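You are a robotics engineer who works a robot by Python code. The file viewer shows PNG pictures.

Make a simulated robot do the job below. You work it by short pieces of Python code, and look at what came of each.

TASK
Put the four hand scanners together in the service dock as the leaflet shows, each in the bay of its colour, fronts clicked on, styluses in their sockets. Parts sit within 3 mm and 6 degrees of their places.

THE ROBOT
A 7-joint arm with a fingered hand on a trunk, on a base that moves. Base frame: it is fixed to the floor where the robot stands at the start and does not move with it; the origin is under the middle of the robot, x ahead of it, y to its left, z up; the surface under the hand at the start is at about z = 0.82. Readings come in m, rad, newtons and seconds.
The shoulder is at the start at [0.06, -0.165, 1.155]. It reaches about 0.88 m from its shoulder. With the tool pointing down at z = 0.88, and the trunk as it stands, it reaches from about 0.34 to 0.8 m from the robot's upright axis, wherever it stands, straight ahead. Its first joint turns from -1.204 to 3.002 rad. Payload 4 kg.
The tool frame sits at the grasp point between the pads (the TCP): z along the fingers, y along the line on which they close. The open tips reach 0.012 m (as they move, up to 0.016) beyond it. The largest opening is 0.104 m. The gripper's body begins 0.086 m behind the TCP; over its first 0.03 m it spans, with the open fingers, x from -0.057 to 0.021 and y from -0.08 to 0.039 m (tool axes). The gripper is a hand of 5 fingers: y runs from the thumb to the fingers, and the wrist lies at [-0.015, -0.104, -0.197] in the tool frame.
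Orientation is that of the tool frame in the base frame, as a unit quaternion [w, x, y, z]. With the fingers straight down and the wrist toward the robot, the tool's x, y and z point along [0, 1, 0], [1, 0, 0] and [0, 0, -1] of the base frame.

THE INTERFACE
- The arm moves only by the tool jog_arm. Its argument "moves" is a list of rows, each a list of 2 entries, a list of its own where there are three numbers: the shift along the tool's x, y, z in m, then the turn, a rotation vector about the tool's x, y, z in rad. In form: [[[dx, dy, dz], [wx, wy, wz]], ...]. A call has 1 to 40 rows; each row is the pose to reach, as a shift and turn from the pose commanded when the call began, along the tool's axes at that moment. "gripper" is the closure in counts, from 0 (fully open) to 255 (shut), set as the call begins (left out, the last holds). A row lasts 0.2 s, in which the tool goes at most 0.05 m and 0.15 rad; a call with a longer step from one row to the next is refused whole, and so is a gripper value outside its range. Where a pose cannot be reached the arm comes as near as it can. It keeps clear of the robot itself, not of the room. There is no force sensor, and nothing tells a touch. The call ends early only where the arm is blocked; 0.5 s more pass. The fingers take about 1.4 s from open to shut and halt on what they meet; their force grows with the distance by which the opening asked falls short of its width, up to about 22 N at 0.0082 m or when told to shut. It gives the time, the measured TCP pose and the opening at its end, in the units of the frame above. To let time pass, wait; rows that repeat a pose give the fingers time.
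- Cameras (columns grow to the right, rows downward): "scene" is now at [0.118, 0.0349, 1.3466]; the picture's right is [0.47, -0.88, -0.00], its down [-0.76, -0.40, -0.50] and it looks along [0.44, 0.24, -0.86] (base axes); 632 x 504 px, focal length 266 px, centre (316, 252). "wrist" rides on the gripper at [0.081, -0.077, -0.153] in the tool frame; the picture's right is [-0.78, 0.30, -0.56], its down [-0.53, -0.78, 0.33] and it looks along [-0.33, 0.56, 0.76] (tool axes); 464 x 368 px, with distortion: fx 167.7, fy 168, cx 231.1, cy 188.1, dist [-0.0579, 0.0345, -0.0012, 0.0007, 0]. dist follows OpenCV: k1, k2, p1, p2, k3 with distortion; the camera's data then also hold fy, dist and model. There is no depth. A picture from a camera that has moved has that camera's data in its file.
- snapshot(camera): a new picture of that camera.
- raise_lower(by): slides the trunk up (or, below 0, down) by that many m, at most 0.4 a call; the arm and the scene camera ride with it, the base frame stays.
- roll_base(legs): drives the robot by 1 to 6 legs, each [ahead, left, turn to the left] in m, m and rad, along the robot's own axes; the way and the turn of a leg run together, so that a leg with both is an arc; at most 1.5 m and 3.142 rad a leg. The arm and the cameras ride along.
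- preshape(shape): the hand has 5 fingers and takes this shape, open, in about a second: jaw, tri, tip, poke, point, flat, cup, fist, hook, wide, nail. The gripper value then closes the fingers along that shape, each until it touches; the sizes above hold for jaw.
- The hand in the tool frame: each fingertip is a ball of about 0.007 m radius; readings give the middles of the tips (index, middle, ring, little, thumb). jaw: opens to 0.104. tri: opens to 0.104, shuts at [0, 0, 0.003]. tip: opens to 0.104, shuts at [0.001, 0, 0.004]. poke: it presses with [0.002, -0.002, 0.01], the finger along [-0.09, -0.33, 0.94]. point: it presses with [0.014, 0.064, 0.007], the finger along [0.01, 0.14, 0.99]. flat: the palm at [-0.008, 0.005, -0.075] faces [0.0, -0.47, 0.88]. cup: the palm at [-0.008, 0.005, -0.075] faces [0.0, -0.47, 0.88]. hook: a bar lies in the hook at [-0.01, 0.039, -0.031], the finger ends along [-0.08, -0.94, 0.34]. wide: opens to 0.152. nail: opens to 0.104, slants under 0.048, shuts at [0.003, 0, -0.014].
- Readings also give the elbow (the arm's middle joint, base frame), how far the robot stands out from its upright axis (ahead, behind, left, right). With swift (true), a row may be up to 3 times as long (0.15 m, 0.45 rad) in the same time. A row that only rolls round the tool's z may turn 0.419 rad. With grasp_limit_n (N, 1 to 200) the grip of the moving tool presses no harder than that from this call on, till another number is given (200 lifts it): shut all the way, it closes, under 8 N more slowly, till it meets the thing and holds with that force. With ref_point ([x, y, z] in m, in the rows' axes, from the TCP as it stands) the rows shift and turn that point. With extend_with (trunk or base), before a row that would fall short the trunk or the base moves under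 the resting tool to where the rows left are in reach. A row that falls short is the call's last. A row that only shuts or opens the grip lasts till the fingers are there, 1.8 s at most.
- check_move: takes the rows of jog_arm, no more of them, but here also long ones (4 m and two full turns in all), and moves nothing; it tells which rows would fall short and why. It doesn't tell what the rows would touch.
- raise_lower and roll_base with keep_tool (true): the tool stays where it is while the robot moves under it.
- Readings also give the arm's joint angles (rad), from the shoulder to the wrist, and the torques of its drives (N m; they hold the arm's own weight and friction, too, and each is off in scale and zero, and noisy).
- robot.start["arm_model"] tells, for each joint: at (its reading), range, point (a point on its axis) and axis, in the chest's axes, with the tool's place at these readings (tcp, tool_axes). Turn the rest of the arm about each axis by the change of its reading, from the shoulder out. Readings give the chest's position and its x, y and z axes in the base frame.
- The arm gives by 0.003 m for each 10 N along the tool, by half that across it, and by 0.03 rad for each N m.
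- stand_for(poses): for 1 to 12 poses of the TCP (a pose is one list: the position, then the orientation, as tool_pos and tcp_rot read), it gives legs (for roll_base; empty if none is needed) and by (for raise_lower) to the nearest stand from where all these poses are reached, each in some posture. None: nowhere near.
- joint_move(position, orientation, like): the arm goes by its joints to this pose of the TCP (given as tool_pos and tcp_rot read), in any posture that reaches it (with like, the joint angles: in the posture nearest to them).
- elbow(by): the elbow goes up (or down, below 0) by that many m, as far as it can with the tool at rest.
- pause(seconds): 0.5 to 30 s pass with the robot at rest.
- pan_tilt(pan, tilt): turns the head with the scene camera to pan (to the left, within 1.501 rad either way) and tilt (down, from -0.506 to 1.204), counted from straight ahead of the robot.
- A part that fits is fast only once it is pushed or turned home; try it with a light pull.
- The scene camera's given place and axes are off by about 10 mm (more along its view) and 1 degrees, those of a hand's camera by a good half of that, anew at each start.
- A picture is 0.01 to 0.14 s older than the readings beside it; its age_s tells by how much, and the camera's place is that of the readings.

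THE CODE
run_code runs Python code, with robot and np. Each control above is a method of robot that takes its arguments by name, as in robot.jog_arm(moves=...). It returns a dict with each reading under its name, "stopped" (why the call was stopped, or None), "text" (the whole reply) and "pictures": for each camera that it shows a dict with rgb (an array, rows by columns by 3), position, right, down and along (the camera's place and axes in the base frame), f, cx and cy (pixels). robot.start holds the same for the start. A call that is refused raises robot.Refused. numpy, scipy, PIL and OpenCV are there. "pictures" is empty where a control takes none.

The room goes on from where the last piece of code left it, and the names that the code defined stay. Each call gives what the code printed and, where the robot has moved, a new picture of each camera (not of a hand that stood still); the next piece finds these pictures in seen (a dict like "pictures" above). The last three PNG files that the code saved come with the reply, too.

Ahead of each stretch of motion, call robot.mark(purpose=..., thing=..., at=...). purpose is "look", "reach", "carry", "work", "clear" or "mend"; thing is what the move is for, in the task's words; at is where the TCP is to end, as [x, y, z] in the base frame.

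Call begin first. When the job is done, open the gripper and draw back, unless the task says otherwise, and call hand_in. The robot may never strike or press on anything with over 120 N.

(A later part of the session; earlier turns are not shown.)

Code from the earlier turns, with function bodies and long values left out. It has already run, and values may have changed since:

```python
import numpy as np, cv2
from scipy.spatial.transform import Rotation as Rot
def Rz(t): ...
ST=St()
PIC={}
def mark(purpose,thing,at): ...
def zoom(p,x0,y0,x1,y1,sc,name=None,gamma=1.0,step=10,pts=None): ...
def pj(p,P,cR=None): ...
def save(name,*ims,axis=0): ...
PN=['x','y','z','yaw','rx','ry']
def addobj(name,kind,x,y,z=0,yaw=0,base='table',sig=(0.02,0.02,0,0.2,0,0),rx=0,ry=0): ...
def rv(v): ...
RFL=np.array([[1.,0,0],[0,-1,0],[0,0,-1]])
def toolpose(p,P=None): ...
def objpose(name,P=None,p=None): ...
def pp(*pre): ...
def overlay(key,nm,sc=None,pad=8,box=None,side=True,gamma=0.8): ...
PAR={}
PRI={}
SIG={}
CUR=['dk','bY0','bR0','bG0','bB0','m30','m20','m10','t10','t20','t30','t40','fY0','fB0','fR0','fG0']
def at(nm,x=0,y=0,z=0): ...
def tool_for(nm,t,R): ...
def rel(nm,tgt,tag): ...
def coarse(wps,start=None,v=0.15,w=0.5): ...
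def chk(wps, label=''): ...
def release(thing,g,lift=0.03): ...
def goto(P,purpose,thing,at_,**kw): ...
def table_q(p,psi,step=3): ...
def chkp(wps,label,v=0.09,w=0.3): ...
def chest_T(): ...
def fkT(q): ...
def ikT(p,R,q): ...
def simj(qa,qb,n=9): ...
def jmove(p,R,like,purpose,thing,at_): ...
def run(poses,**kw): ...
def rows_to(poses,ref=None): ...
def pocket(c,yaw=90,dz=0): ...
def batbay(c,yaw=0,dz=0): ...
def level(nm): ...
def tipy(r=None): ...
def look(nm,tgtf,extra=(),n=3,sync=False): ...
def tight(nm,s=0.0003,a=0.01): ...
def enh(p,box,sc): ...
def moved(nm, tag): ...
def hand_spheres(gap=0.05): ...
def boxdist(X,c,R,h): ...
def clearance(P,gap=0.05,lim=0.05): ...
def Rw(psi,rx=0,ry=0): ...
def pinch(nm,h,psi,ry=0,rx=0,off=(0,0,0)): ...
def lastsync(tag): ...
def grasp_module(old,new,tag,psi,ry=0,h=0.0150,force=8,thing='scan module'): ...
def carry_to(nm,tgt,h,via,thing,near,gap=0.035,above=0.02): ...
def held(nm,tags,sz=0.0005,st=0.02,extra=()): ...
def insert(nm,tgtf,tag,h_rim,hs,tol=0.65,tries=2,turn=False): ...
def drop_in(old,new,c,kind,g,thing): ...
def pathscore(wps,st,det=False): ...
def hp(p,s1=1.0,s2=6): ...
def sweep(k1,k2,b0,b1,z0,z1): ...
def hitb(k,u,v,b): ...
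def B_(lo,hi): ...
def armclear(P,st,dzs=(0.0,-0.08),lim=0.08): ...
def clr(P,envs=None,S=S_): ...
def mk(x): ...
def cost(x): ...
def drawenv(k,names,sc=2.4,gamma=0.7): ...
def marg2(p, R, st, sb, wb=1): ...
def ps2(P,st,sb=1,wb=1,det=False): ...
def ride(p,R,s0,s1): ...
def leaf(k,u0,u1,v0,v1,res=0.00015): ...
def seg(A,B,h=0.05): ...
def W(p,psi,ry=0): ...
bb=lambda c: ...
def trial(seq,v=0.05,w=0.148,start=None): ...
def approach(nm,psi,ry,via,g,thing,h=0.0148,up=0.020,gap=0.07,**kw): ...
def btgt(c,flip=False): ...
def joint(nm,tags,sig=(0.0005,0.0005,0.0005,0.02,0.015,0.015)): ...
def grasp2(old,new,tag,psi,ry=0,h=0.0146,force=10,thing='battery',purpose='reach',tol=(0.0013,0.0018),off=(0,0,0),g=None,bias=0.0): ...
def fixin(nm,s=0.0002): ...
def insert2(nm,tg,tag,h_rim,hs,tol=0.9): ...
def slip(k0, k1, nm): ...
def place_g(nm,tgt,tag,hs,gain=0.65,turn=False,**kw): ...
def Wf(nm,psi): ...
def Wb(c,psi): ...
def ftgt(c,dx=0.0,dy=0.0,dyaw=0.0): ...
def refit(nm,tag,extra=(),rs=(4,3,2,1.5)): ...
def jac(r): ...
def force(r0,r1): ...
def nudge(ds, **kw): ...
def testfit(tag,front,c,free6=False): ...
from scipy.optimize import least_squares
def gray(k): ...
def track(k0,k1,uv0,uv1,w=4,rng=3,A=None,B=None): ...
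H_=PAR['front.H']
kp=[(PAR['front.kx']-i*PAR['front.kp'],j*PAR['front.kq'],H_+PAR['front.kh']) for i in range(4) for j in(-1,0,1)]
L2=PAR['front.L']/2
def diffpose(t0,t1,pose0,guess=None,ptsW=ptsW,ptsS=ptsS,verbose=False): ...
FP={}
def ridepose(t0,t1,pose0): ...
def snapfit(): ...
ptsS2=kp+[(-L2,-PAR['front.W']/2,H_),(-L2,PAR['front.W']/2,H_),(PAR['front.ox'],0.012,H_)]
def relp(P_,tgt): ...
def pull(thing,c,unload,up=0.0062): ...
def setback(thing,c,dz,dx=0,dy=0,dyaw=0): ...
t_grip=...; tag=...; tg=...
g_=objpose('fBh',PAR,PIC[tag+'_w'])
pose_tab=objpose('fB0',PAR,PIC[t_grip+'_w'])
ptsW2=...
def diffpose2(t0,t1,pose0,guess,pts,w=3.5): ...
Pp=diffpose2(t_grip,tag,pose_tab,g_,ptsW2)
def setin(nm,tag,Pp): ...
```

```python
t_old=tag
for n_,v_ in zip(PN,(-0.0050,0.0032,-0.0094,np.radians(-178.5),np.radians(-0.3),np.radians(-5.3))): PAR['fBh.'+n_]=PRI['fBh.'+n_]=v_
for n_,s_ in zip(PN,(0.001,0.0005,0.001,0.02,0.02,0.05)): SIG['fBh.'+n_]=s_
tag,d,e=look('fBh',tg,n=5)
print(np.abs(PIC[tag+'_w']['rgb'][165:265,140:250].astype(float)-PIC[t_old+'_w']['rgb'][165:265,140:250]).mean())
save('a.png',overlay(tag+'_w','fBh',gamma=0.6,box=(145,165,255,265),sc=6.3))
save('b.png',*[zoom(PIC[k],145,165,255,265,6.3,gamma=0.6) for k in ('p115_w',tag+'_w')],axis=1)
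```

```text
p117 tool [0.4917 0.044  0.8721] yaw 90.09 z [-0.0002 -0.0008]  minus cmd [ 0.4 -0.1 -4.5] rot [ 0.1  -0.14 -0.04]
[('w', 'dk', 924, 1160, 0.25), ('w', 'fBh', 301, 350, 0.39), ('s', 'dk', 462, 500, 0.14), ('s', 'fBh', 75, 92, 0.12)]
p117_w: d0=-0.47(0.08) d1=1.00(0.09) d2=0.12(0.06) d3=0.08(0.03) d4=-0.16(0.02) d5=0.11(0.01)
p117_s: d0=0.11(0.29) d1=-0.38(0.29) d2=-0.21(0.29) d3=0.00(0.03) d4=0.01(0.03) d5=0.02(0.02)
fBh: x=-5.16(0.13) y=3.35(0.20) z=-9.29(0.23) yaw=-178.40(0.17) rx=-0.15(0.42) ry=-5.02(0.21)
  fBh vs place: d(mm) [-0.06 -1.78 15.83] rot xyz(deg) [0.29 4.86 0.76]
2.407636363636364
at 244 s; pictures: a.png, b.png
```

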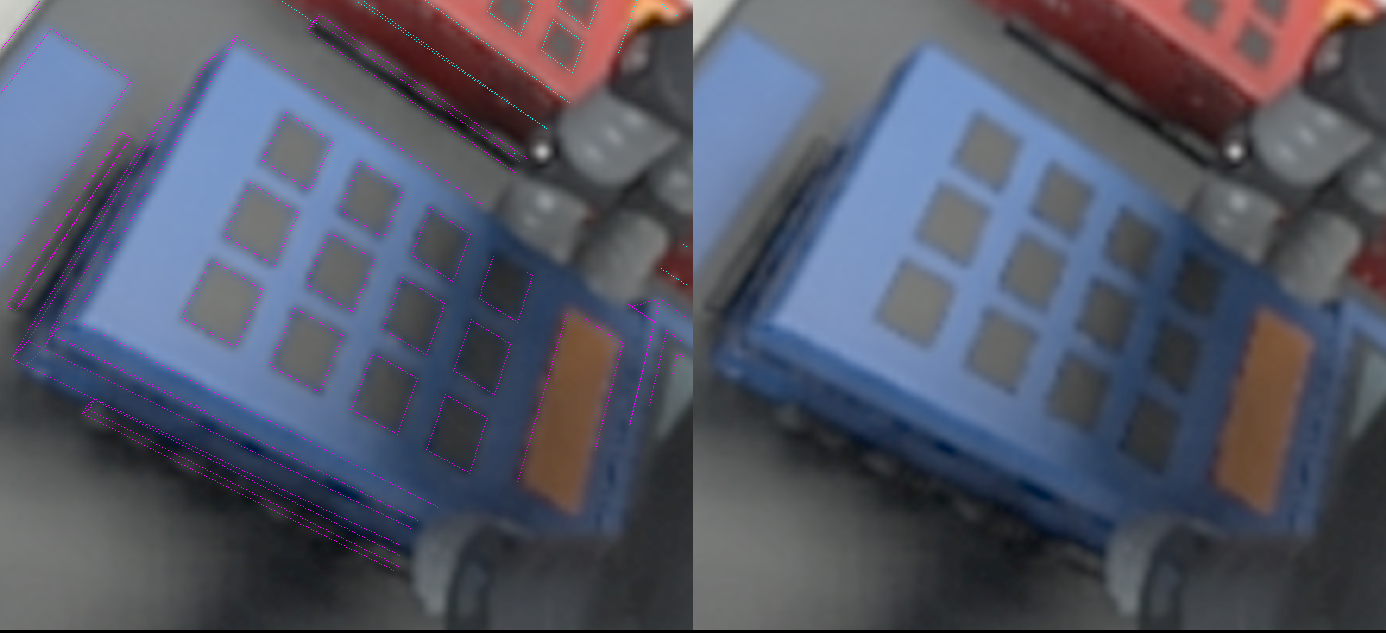

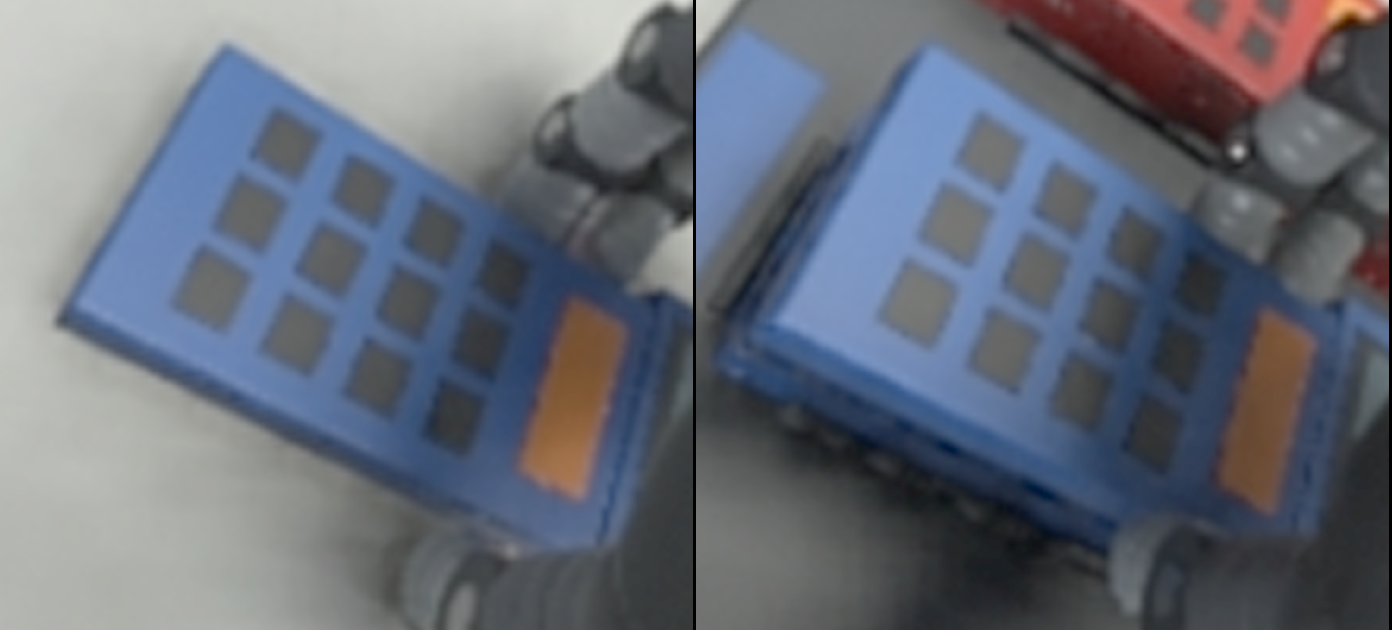

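```python
fixin('fBh',0.0004)
t,R=tg(); tc,Rc=objpose('fBh',PAR,PIC[tag+'_w']); t2=t.copy(); t2[:2]=tc[:2]+0.85*(t[:2]-tc[:2]); lastsync(tag)
Rm=rv(0.5*Rot.from_matrix(R@Rc.T).as_rotvec())@Rc
run([tool_for('fBh',(t2+tc*[1,1,0]+t*[0,0,1])/2+[0,0,0.0155],Rm),tool_for('fBh',t2+[0,0,0.0142],R),tool_for('fBh',t2+[0,0,0.0135],R)])
tag,d,e=look('fBh',tg,n=4)
save('a.png',overlay(tag+'_w','fBh',gamma=0.6,pad=14,sc=4.6),overlay(tag+'_s','fBh',gamma=0.6,pad=8,sc=8))
```

```text
t 245.2 tcp [0.4902 0.0444 0.8722] yaw 89.71 zaxis [ 0.0834 -0.0023] gap 0.0388 stopped None
   q [ 1.24  1.8  -1.81  2.16  1.95 -0.62 -1.21] elbow [ 0.288 -0.248  1.231] stand [ 0.081  0.202 24.066  1.216]
p118 tool [0.4904 0.0438 0.8714] yaw 89.69 z [ 0.0835 -0.002 ]  minus cmd [-0.2 -1.9  2.3] rot [0.06 0.22 0.26]
[('w', 'dk', 1052, 1225, 0.19), ('w', 'fBh', 261, 341, 0.36), ('s', 'dk', 462, 498, 0.14), ('s', 'fBh', 48, 90, 0.1)]
p118_w: d0=-0.31(0.07) d1=0.35(0.08) d2=-0.37(0.06) d3=-0.04(0.02) d4=-0.26(0.02) d5=0.04(0.01)
p118_s: d0=0.01(0.27) d1=-0.50(0.26) d2=0.02(0.30) d3=0.02(0.02) d4=0.02(0.03) d5=0.02(0.02)
fBh: x=-5.06(0.13) y=3.33(0.17) z=-9.56(0.23) yaw=-177.80(0.14) rx=-0.06(0.38) ry=-5.51(0.24)
  fBh vs place: d(mm) [-0.5  -2.39 14.29] rot xyz(deg) [-0.05  0.46  0.89]
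at 245 s; pictures: scene, wrist, a.png
```

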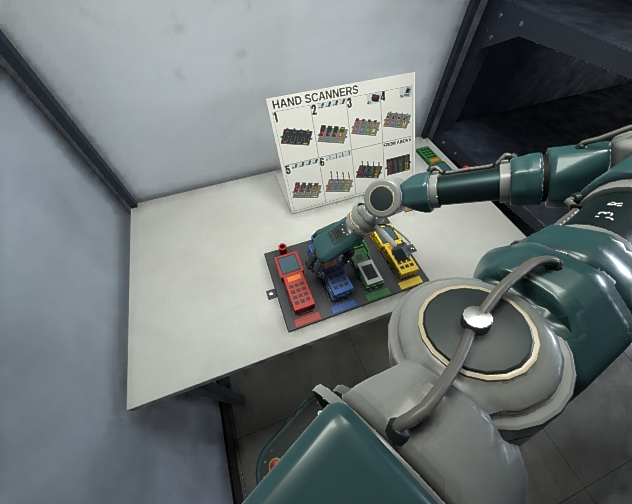

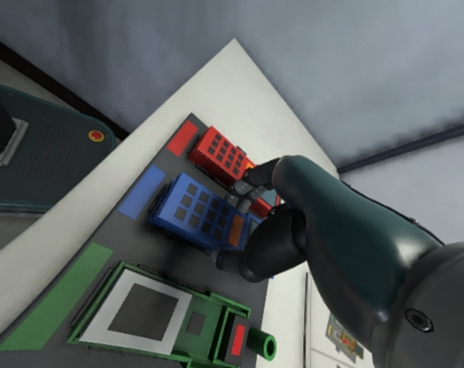

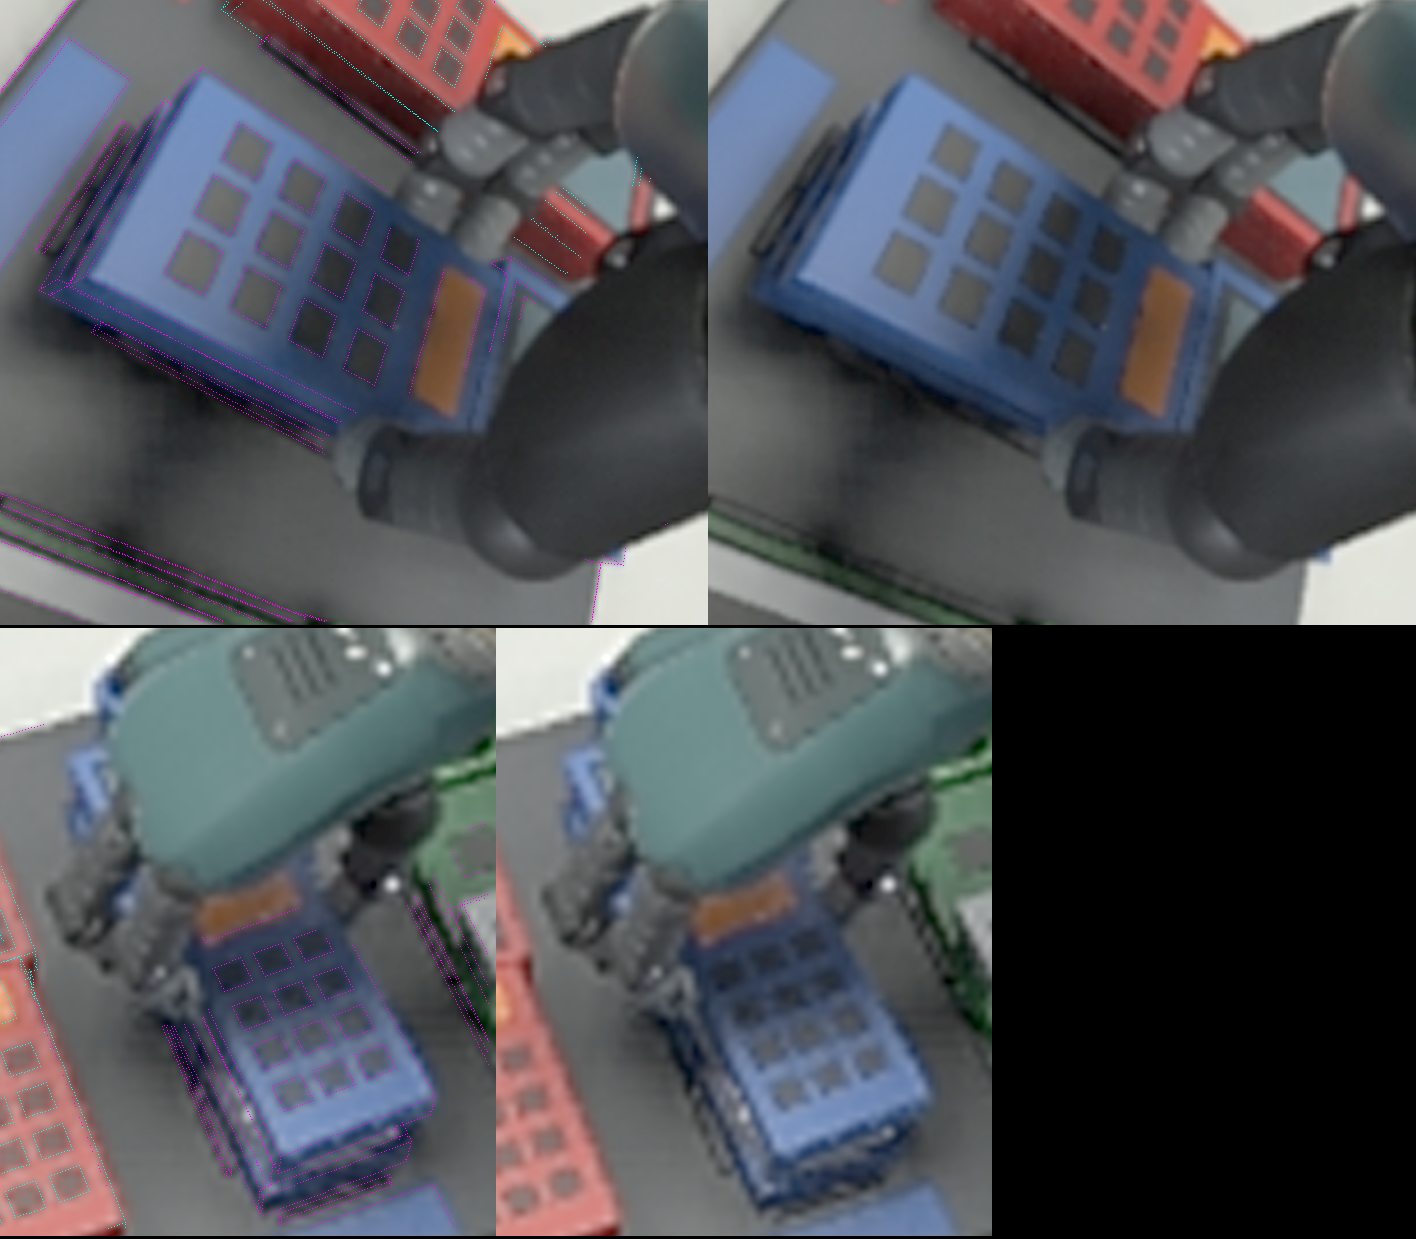

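```python
joint('fBh',['p117','p118'],sig=(0.0005,0.0005,0.0005,0.02,0.01,0.02)); fixin('fBh',0.0002); rel('fBh',tg(),tag)
place_g('fBh',tg(),tag,[0.0130,0.0118],0.9,turn=True); tag,d,e=look('fBh',tg,n=4)
if abs(d[0])<1.2 and abs(d[1]-40*np.radians(e[2])+0.35)<1.0:
    place_g('fBh',tg(),tag,[0.009,0.0065,0.0042],0.6); tag,d,e=look('fBh',tg,n=4)
save('a.png',overlay(tag+'_w','fBh',gamma=0.6,pad=14,sc=4.6),overlay(tag+'_s','fBh',gamma=0.6,pad=8,sc=8))
```

```text
fBh: x=-5.05(0.15) y=3.31(0.18) z=-9.57(0.28) yaw=-177.75(0.16) rx=0.02(0.40) ry=-5.51(0.32)
  fBh vs place: d(mm) [-0.5  -2.38 14.27] rot xyz(deg) [-0.13  0.47  0.94]
t 245.7 tcp [0.4927 0.0469 0.8688] yaw 88.66 zaxis [ 0.0839 -0.0012] gap 0.0385 stopped None
   q [ 1.24  1.79 -1.82  2.16  1.93 -0.59 -1.18] elbow [ 0.289 -0.248  1.232] stand [ 0.082  0.202 24.074  1.216]
p119 tool [0.4927 0.0467 0.8687] yaw 88.79 z [ 0.0829 -0.0035]  minus cmd [2.  0.9 1. ] rot [0.03 0.29 0.  ]
[('w', 'dk', 1064, 1228, 0.19), ('w', 'fBh', 271, 317, 0.32), ('s', 'dk', 459, 502, 0.13), ('s', 'fBh', 62, 91, 0.13)]
p119_w: d0=-1.78(0.07) d1=0.01(0.08) d2=-0.63(0.06) d3=0.04(0.02) d4=-0.17(0.02) d5=-0.07(0.01)
p119_s: d0=0.28(0.27) d1=-0.57(0.26) d2=0.01(0.29) d3=0.02(0.02) d4=0.02(0.03) d5=0.01(0.02)
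fBh: x=-4.80(0.11) y=3.42(0.13) z=-9.65(0.16) yaw=-179.81(0.13) rx=0.08(0.34) ry=-5.69(0.20)
  fBh vs place: d(mm) [-0.08  0.27 12.04] rot xyz(deg) [-0.12  0.76 -2.13]
at 246 s; pictures: scene, wrist, a.png
```

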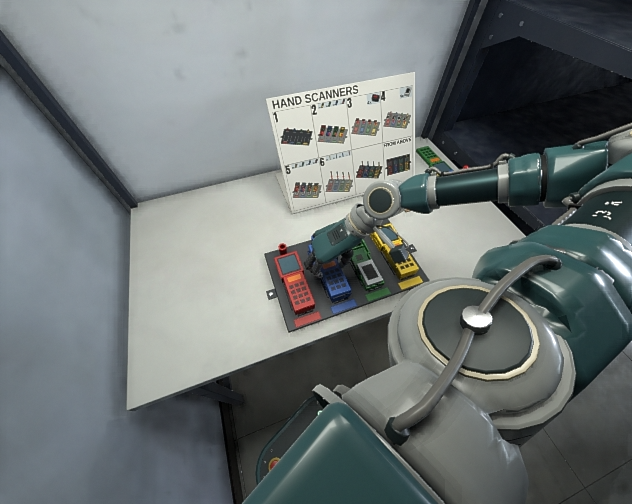

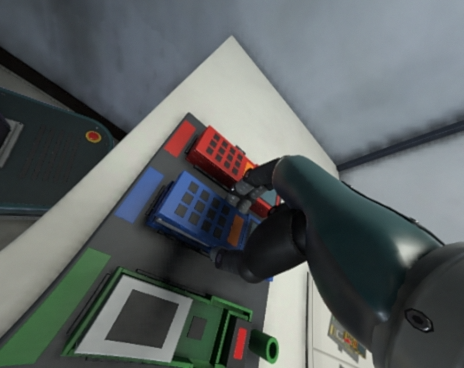

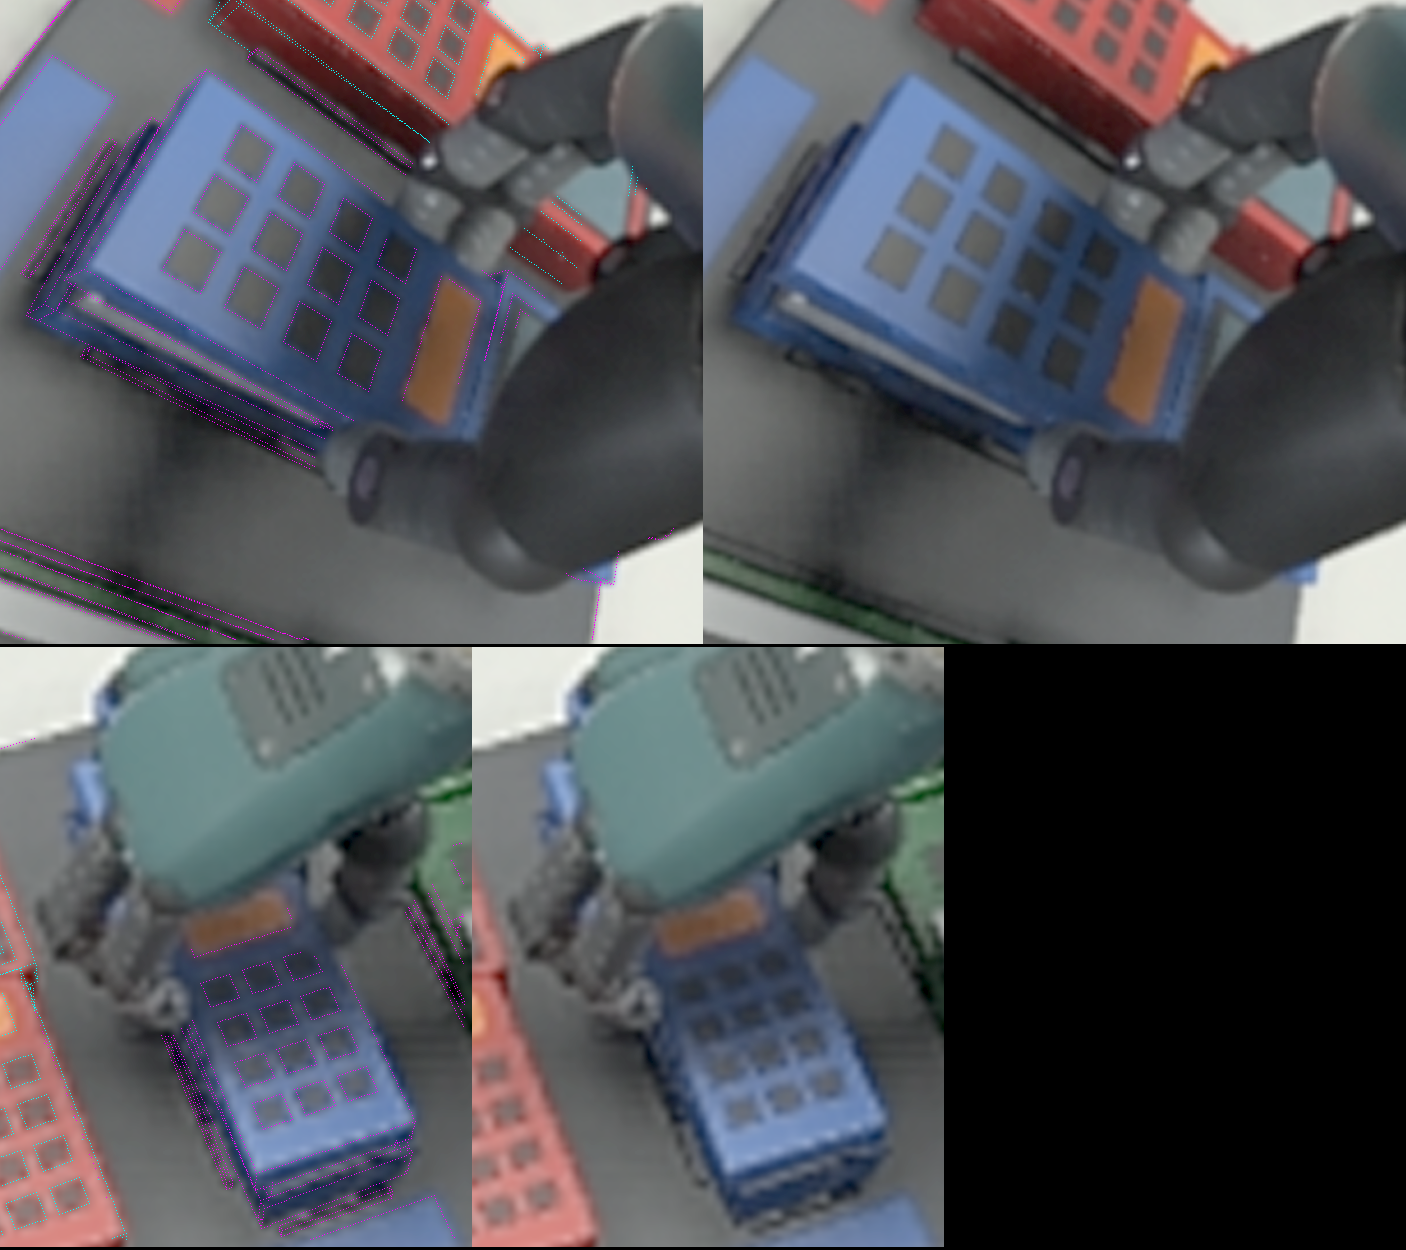

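```python
print(ST.r['fingertips']); fixin('fBh',0.0003); SIG['fBh.yaw']=0.03
place_g('fBh',tg(),tag,[0.0115,0.0110],0.6,turn=True); tag,d,e=look('fBh',tg,n=4); print(ST.r['fingertips'])
if abs(d[0])<1.2 and abs(d[1]-40*np.radians(e[2])+0.35)<1.0 and abs(e[2])<1.2:
    place_g('fBh',tg(),tag,[0.009,0.0065,0.0042],0.6); fixin('fBh',0.0003); SIG['fBh.yaw']=0.03; tag,d,e=look('fBh',tg,n=4)
save('a.png',overlay(tag+'_w','fBh',gamma=0.6,pad=14,sc=4.6),overlay(tag+'_s','fBh',gamma=0.6,pad=8,sc=8))
```

```text
[[0.0082, 0.0251, 0.0034], [-0.0082, 0.0255, 0.0041], [-0.0263, -0.0045, -0.0654], [-0.0368, -0.0047, -0.0696], [0.0008, -0.0314, 0.003]]
t 246.2 tcp [0.4918 0.0453 0.8677] yaw 90.66 zaxis [0.0819 0.0007] gap 0.038 stopped None
   q [ 1.24  1.78 -1.82  2.14  1.96 -0.62 -1.23] elbow [ 0.29  -0.248  1.231] stand [ 0.082  0.202 24.074  1.216]
p120 tool [0.4918 0.046  0.8671] yaw 90.69 z [0.0817 0.0006]  minus cmd [ 1.  -0.1  0.1] rot [ 0.03  0.25 -0.16]
[('w', 'dk', 1047, 1229, 0.24), ('w', 'fBh', 274, 342, 0.41), ('s', 'dk', 458, 499, 0.14), ('s', 'fBh', 58, 87, 0.17)]
p120_w: d0=-1.28(0.07) d1=-0.15(0.08) d2=-0.11(0.06) d3=0.03(0.02) d4=-0.22(0.02) d5=-0.49(0.01)
p120_s: d0=0.12(0.27) d1=-0.52(0.26) d2=0.06(0.30) d3=0.01(0.02) d4=0.02(0.03) d5=0.02(0.02)
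fBh: x=-5.23(0.12) y=4.04(0.16) z=-9.73(0.20) yaw=-180.01(0.15) rx=0.29(0.35) ry=-5.81(0.21)
  fBh vs place: d(mm) [ 0.1  -0.15 10.39] rot xyz(deg) [-0.28  0.91 -0.86]
[[0.0082, 0.0251, 0.0034], [-0.0082, 0.0255, 0.0041], [-0.0263, -0.0045, -0.0654], [-0.0368, -0.0047, -0.0696], [0.0008, -0.0314, 0.003]]
t 247.2 tcp [0.4915 0.0464 0.8616] yaw 90.66 zaxis [0.0824 0.0027] gap 0.038 stopped None
   q [ 1.23  1.78 -1.83  2.14  1.96 -0.6  -1.24] elbow [ 0.294 -0.249  1.226] stand [ 0.082  0.202 24.074  1.216]
p121 tool [0.4913 0.0462 0.8609] yaw 90.63 z [0.0825 0.0005]  minus cmd [ 0.7 -0.4  0.6] rot [-0.03  0.17  0.43]
[('w', 'dk', 982, 1157, 0.2), ('w', 'fBh', 257, 329, 0.39), ('s', 'dk', 450, 486, 0.13), ('s', 'fBh', 63, 90, 0.14)]
p121_w: d0=-0.23(0.06) d1=-0.38(0.08) d2=0.13(0.06) d3=0.02(0.02) d4=-0.16(0.02) d5=0.07(0.01)
p121_s: d0=0.34(0.27) d1=-0.52(0.25) d2=-0.00(0.30) d3=0.03(0.02) d4=0.02(0.03) d5=0.01(0.02)
fBh: x=-4.82(0.12) y=3.76(0.17) z=-9.61(0.19) yaw=-180.24(0.17) rx=0.61(0.36) ry=-5.45(0.20)
  fBh vs place: d(mm) [-0.15 -0.63  4.39] rot xyz(deg) [-0.61  0.56 -0.61]
at 247 s; pictures: scene, wrist, a.png
```

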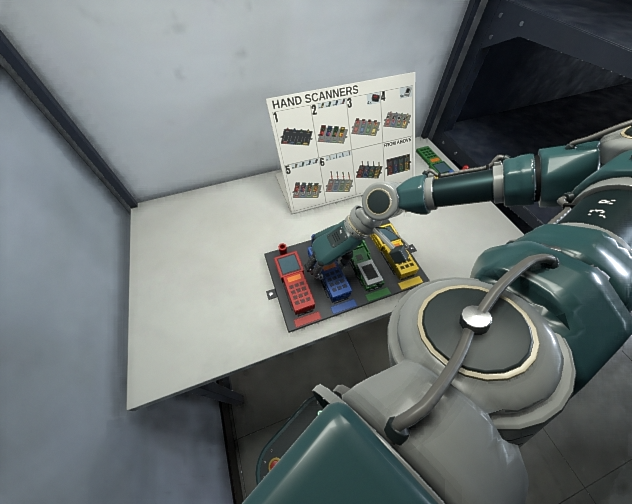

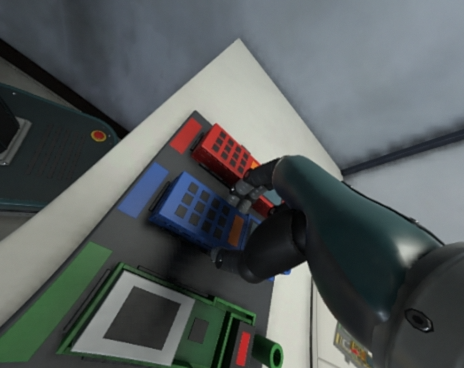

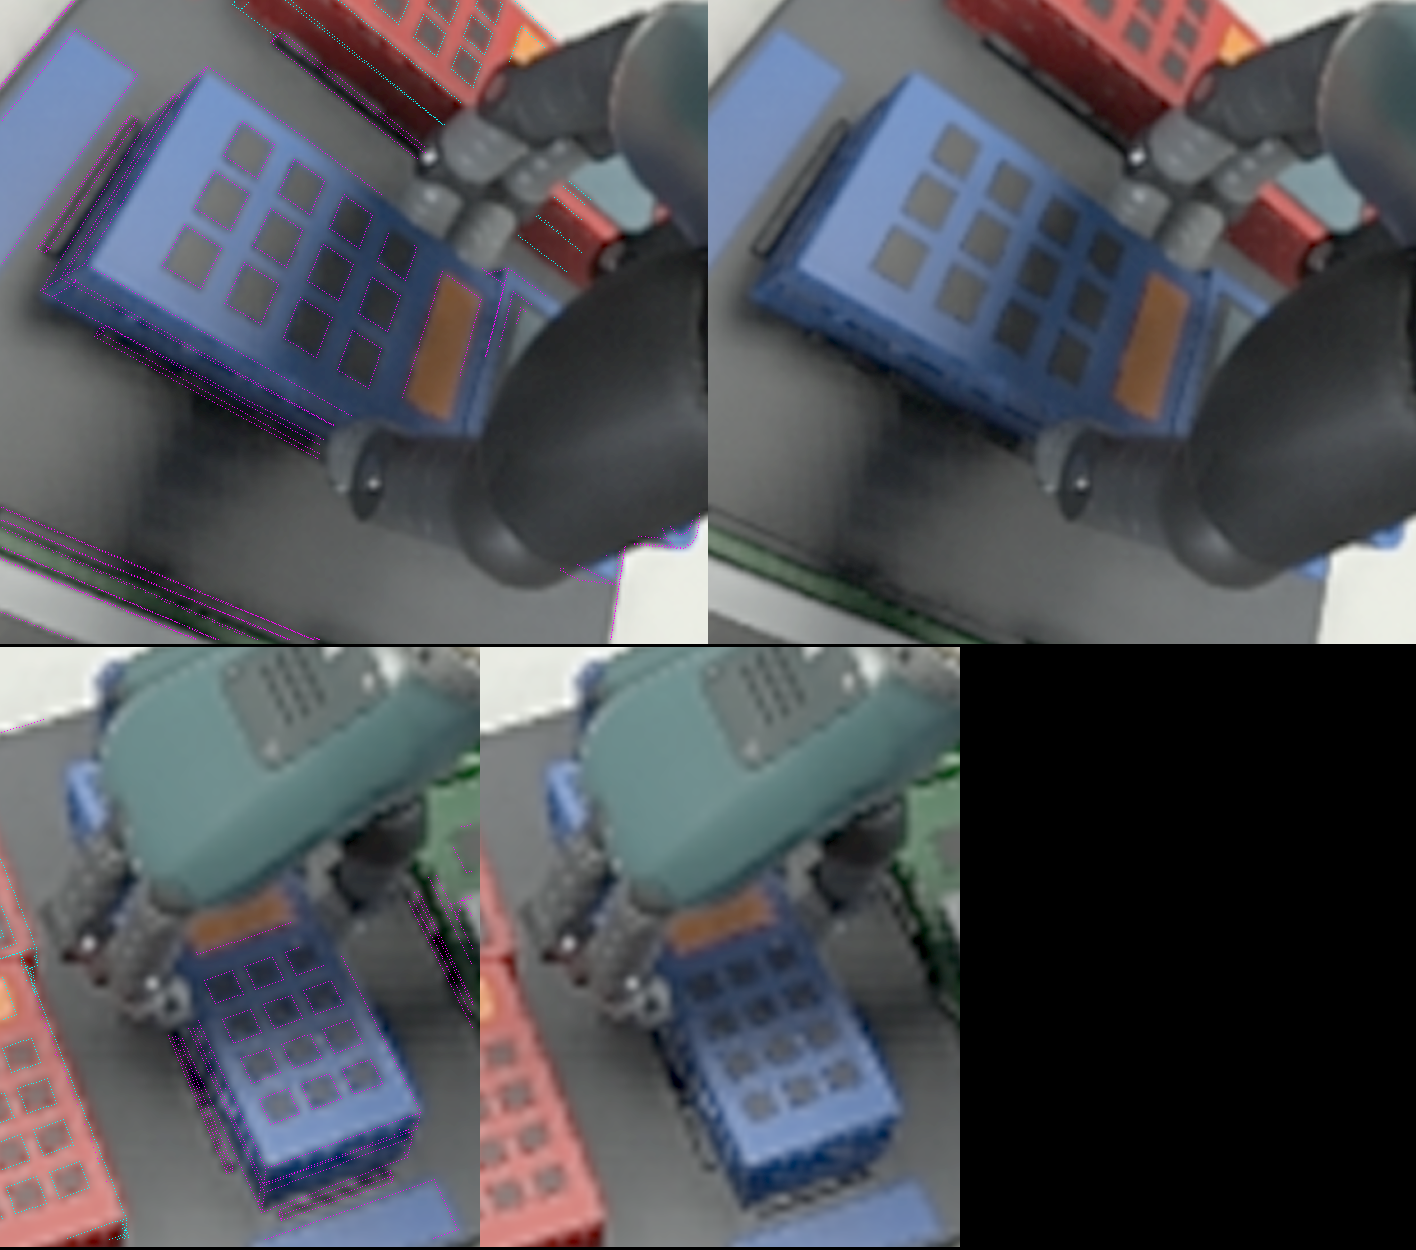

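```python
tg=lambda:ftgt('B')
mark('work','blue front (press home)',at('bB',0,0,0.0255))
t_pre=tag; pose_pre=objpose('fBh',PAR,PIC[tag+'_w'])
place_g('fBh',tg(),tag,[0.003,0.001,-0.0015,-0.004,-0.0066],0.85)
tag=snapfit()
def gray(k): return PIC[k]['rgb'].astype(np.float32)@np.array(GW,np.float32)
GW=[-0.5,0,1.0]
FP[tag]=diffpose(t_pre,tag,pose_pre,(pose_pre[0]+[0,0.0005,-0.0026],pose_pre[1]),ptsS=ptsS2,verbose=True); force(PIC[t_pre+'_w']['r'],ST.r); relp(FP[tag],tg())
save('b.png',*[zoom(PIC[k],140,165,250,265,6.2,gamma=0.6) for k in (t_pre+'_w',tag+'_w')],axis=1)
```

```text
t 248.5 tcp [0.4909 0.0482 0.8566] yaw 90.42 zaxis [0.0847 0.004 ] gap 0.038 stopped None
   q [ 1.23  1.76 -1.84  2.13  1.96 -0.58 -1.25] elbow [ 0.3   -0.247  1.225] stand [ 0.08   0.204 24.054  1.216]
p122 tool [0.4905 0.048  0.8567] yaw 90.51 z [0.0856 0.0024]  minus cmd [-0.1  1.5  7.3] rot [ 0.1  -0.02 -0.19]
[('w', 'dk', 1010, 1150, 0.19), ('s', 'dk', 471, 510, 0.13)]
p122_w: d0=0.49(0.05) d1=-0.59(0.06) d2=-0.98(0.05) d3=0.05(0.02) d4=-0.13(0.02) d5=-0.04(0.01)
p122_s: d0=0.55(0.27) d1=-0.76(0.25) d2=-0.16(0.30) d3=0.04(0.02) d4=0.02(0.03) d5=0.01(0.02)
p122 n 32 rms 0.82 shift [ 0.13  0.39 -2.65] ± [0.08 0.11 0.14] rot [ 0.67 -0.85  0.81] ± [0.3  0.16 0.08]
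force on the part (N) [  1.4   1.4 -16.4] torque [-0.   -0.02  0.05]  z-levers [0.25 0.05 0.27 0.13 0.06 0.04 0.01] dtau [-3.18 -1.72 -3.84 -2.25 -0.9  -0.33 -0.25]
  vs place d [ 0.29 -0.55  1.74] rot [ 0.04 -0.3   0.2 ]
at 248 s; pictures: scene, wrist, b.png
```

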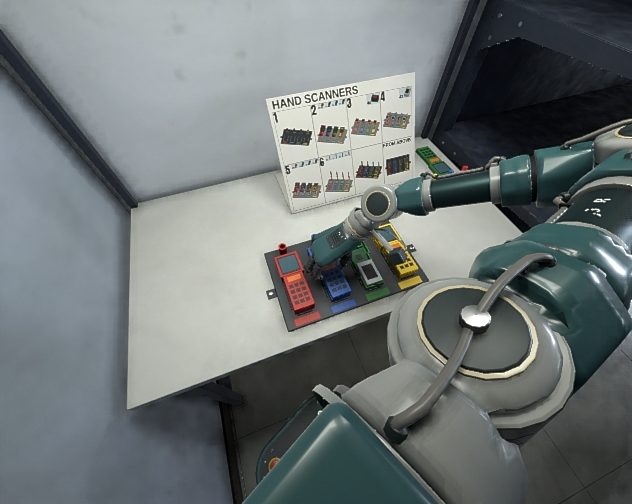

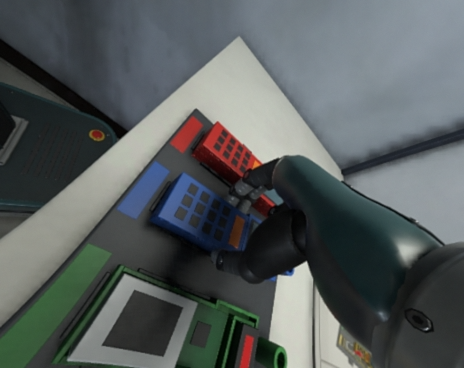

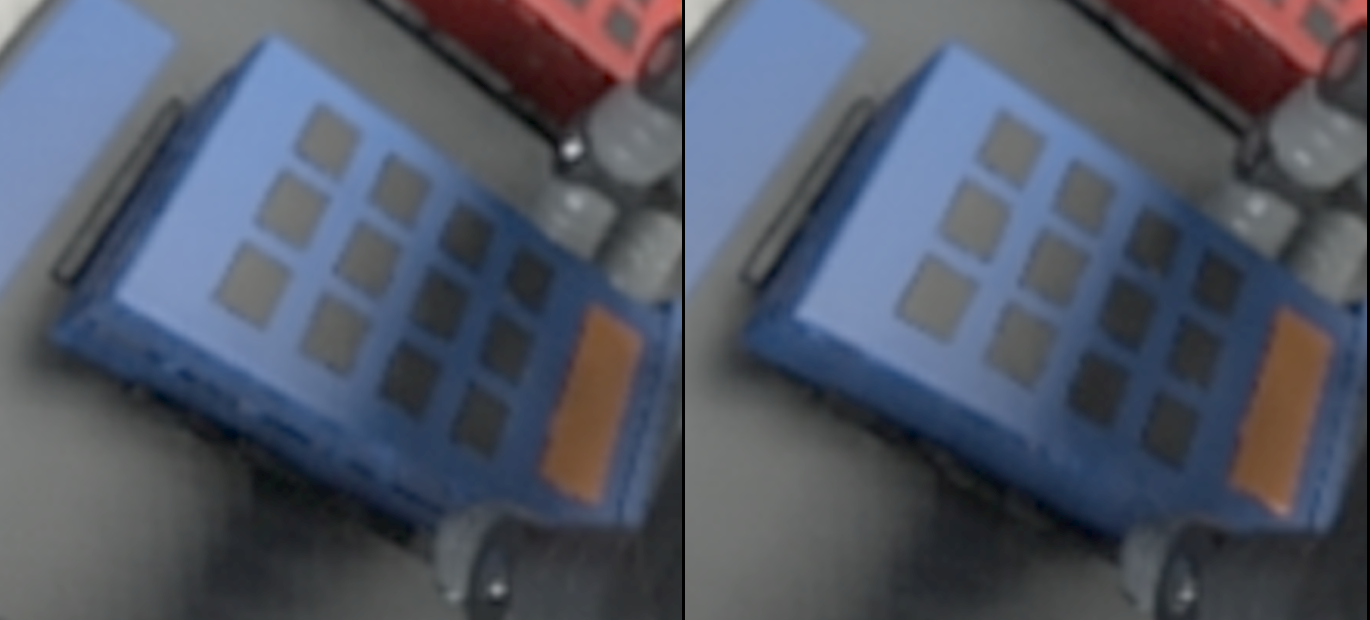

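```python
t_press=tag
tag=pull('blue front','B',0.0072,0.0053)
FP[tag]=diffpose(t_press,tag,FP[t_press],(FP[t_press][0]+[0,0,0.0035],FP[t_press][1]),ptsS=ptsS2,verbose=True); force(PIC[t_pre+'_w']['r'],ST.r); relp(FP[tag],tg()); print(ST.r['fingertips'])
save('b.png',*[zoom(PIC[k],140,165,250,265,6.2,gamma=0.6) for k in (t_press+'_w',tag+'_w')],axis=1)
save('a.png',*[zoom(PIC[k],305,240,362,315,8,gamma=0.6) for k in (t_pre+'_s',t_press+'_s',tag+'_s')],axis=1)
```

```text
t 249.0 tcp [0.4904 0.0471 0.8584] yaw 90.66 zaxis [0.0824 0.0027] gap 0.038 stopped None
   q [ 1.23  1.77 -1.83  2.13  1.96 -0.58 -1.25] elbow [ 0.297 -0.245  1.228] stand [ 0.084  0.203 24.095  1.216]
t 249.9 tcp [0.4908 0.0481 0.8622] yaw 90.66 zaxis [0.0819 0.0007] gap 0.0397 stopped None
   q [ 1.23  1.78 -1.82  2.14  1.96 -0.6  -1.23] elbow [ 0.292 -0.246  1.23 ] stand [ 0.082  0.203 24.066  1.214]
p123 tool [0.4905 0.0475 0.8622] yaw 90.70 z [0.0811 0.0021]  minus cmd [-0.1  1.1  0.3] rot [0.06 0.24 0.  ]
[('w', 'dk', 995, 1166, 0.21), ('s', 'dk', 438, 472, 0.14)]
p123_w: d0=0.20(0.05) d1=-0.17(0.07) d2=-1.03(0.05) d3=0.03(0.02) d4=-0.23(0.02) d5=0.01(0.01)
p123_s: d0=0.31(0.27) d1=-0.49(0.25) d2=-0.20(0.29) d3=0.02(0.02) d4=0.01(0.03) d5=0.01(0.02)
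p123 n 32 rms 1.23 shift [-0.   -0.14  3.38] ± [0.08 0.11 0.16] rot [-0.48 -0.22 -0.22] ± [0.32 0.19 0.08]
force on the part (N) [-0.2 -1.1  4.2] torque [ 0.   -0.01  0.01]  z-levers [0.25 0.05 0.27 0.12 0.06 0.04 0.01] dtau [ 1.23  0.92  0.68  0.33  0.13  0.06 -0.01]
  vs place d [ 0.28 -0.69  5.12] rot [-0.44 -0.51 -0.01]
[[0.0084, 0.0251, 0.0044], [-0.0091, 0.0253, 0.0041], [-0.0263, -0.0045, -0.0654], [-0.0368, -0.0047, -0.0696], [-0.0009, -0.0327, 0.0026]]
at 250 s; pictures: scene, wrist, b.png, a.png
```

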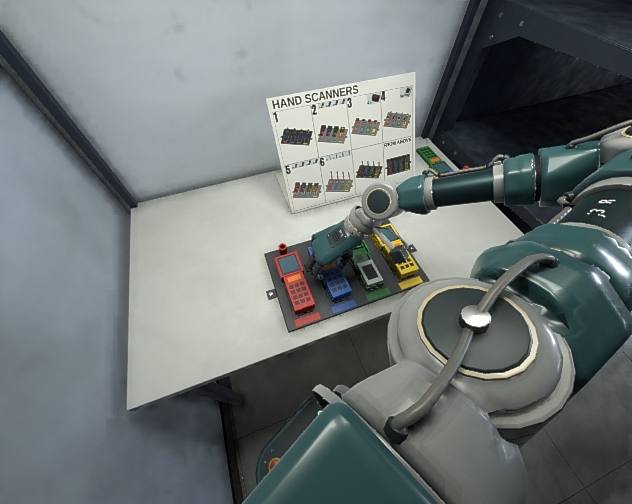

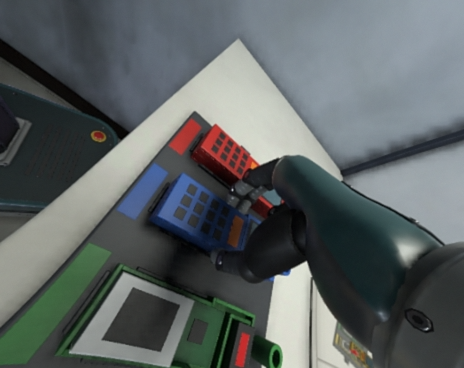

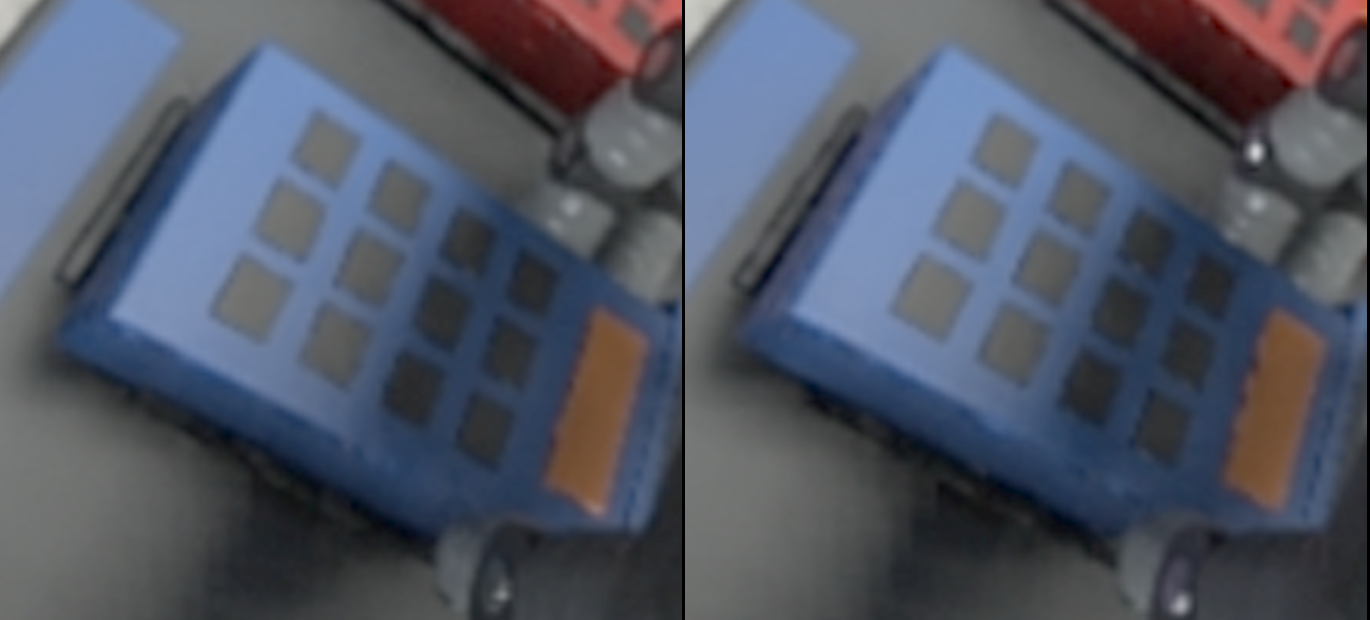

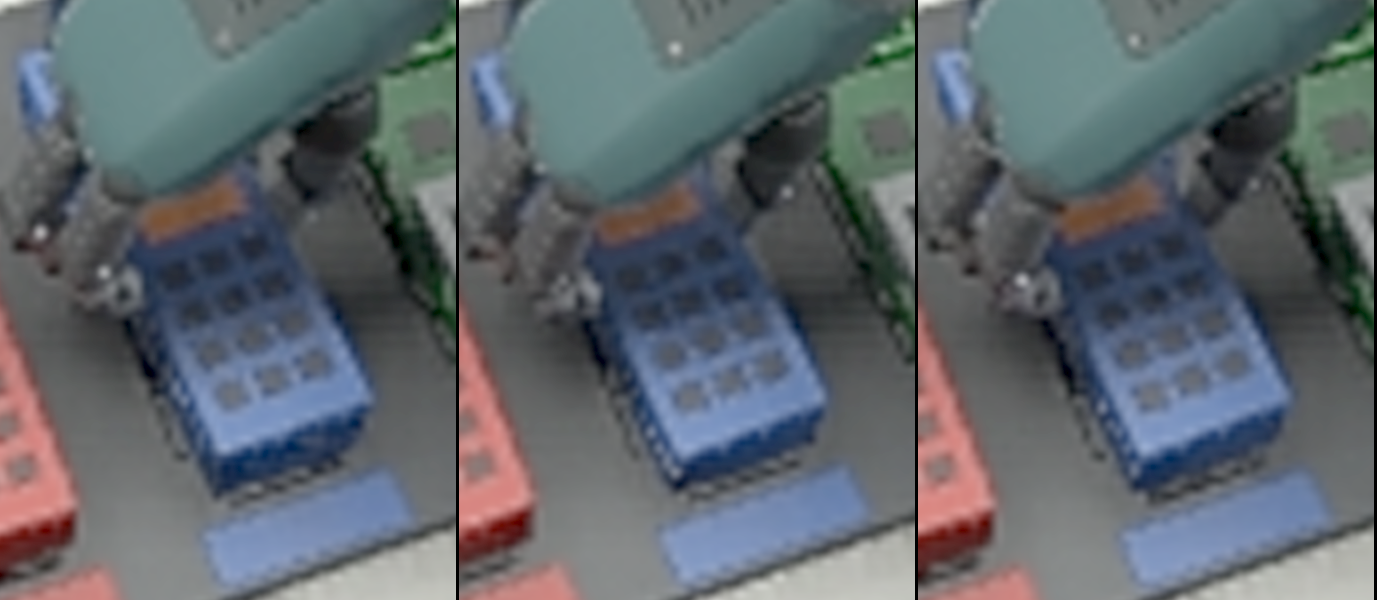

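```python
tag=setback('blue scanner','B',0.0050,0.0,0,-1.2)
FP[tag]=diffpose(t_press,tag,FP[t_press],ptsS=ptsS2); d,e=relp(FP[tag],tg())
if d[2]<2.6 and abs(e[1])<1:
    release('blue scanner',101)
    addobj('fB','front',d[0]/1000,d[1]/1000,0.0018,e[2],'bB',(0.003,0.003,0.003,0.05,0.02,0.02)); CUR[CUR.index('fBh')]='fB'
    for o in ('tB','mB'): CUR.remove(o)
    tag=look('fB',None,n=4)
```

```text
t 250.6 tcp [0.4912 0.0478 0.8583] yaw 89.83 zaxis [0.0843 0.0016] gap 0.0402 stopped None
   q [ 1.22  1.77 -1.83  2.14  1.95 -0.57 -1.23] elbow [ 0.294 -0.248  1.232] stand [ 0.082  0.203 24.066  1.214]
p124 tool [0.4911 0.0473 0.8577] yaw 89.76 z [0.085  0.0009]  minus cmd [0.5 0.9 0.8] rot [0.07 0.01 0.25]
[('w', 'dk', 1021, 1159, 0.19), ('s', 'dk', 450, 487, 0.13)]
p124_w: d0=-0.23(0.05) d1=-0.43(0.06) d2=0.77(0.05) d3=-0.03(0.02) d4=-0.28(0.02) d5=0.18(0.01)
p124_s: d0=0.22(0.27) d1=-0.43(0.25) d2=-0.15(0.30) d3=0.02(0.02) d4=0.02(0.03) d5=0.01(0.02)
p124 n 32 rms 0.63 shift [ 0.05 -0.33  0.29] ± [0.08 0.1  0.13] rot [-0.44  0.07 -0.39] ± [0.27 0.13 0.08]
  vs place d [ 0.33 -0.88  2.03] rot [-0.4  -0.22 -0.19]
t 252.1 tcp [0.4905 0.047  0.8584] yaw 89.83 zaxis [0.0819 0.0001] gap 0.0635 stopped None
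   q [ 1.22  1.77 -1.83  2.14  1.95 -0.57 -1.23] elbow [ 0.294 -0.248  1.232] stand [ 0.082  0.203 24.066  1.214]
   tips [[0.0089, 0.0388, 0.0036], [-0.0077, 0.0385, 0.0034], [-0.0254, -0.0071, -0.057], [-0.038, -0.0073, -0.063], [-0.0006, -0.0402, 0.0028]]
p125 tool [0.4907 0.0466 0.8574] yaw 89.83 z [ 0.0845 -0.    ]  minus cmd [0.1 0.2 0.5] rot [0.02 0.05 0.32]
[('w', 'dk', 987, 1145, 0.19), ('w', 'fB', 260, 403, 0.36), ('s', 'dk', 450, 484, 0.13), ('s', 'fB', 68, 102, 0.16)]
p125_w: d0=-0.37(0.06) d1=-0.19(0.08) d2=0.67(0.06) d3=0.01(0.02) d4=-0.16(0.02) d5=0.05(0.01)
p125_s: d0=0.35(0.27) d1=-0.61(0.25) d2=-0.04(0.30) d3=0.03(0.02) d4=0.02(0.03) d5=0.01(0.02)
fB: x=-0.08(0.18) y=-0.44(0.25) z=1.39(0.37) yaw=0.54(0.22) rx=0.43(0.59) ry=0.68(0.41)
at 252 s; pictures: scene, wrist
```

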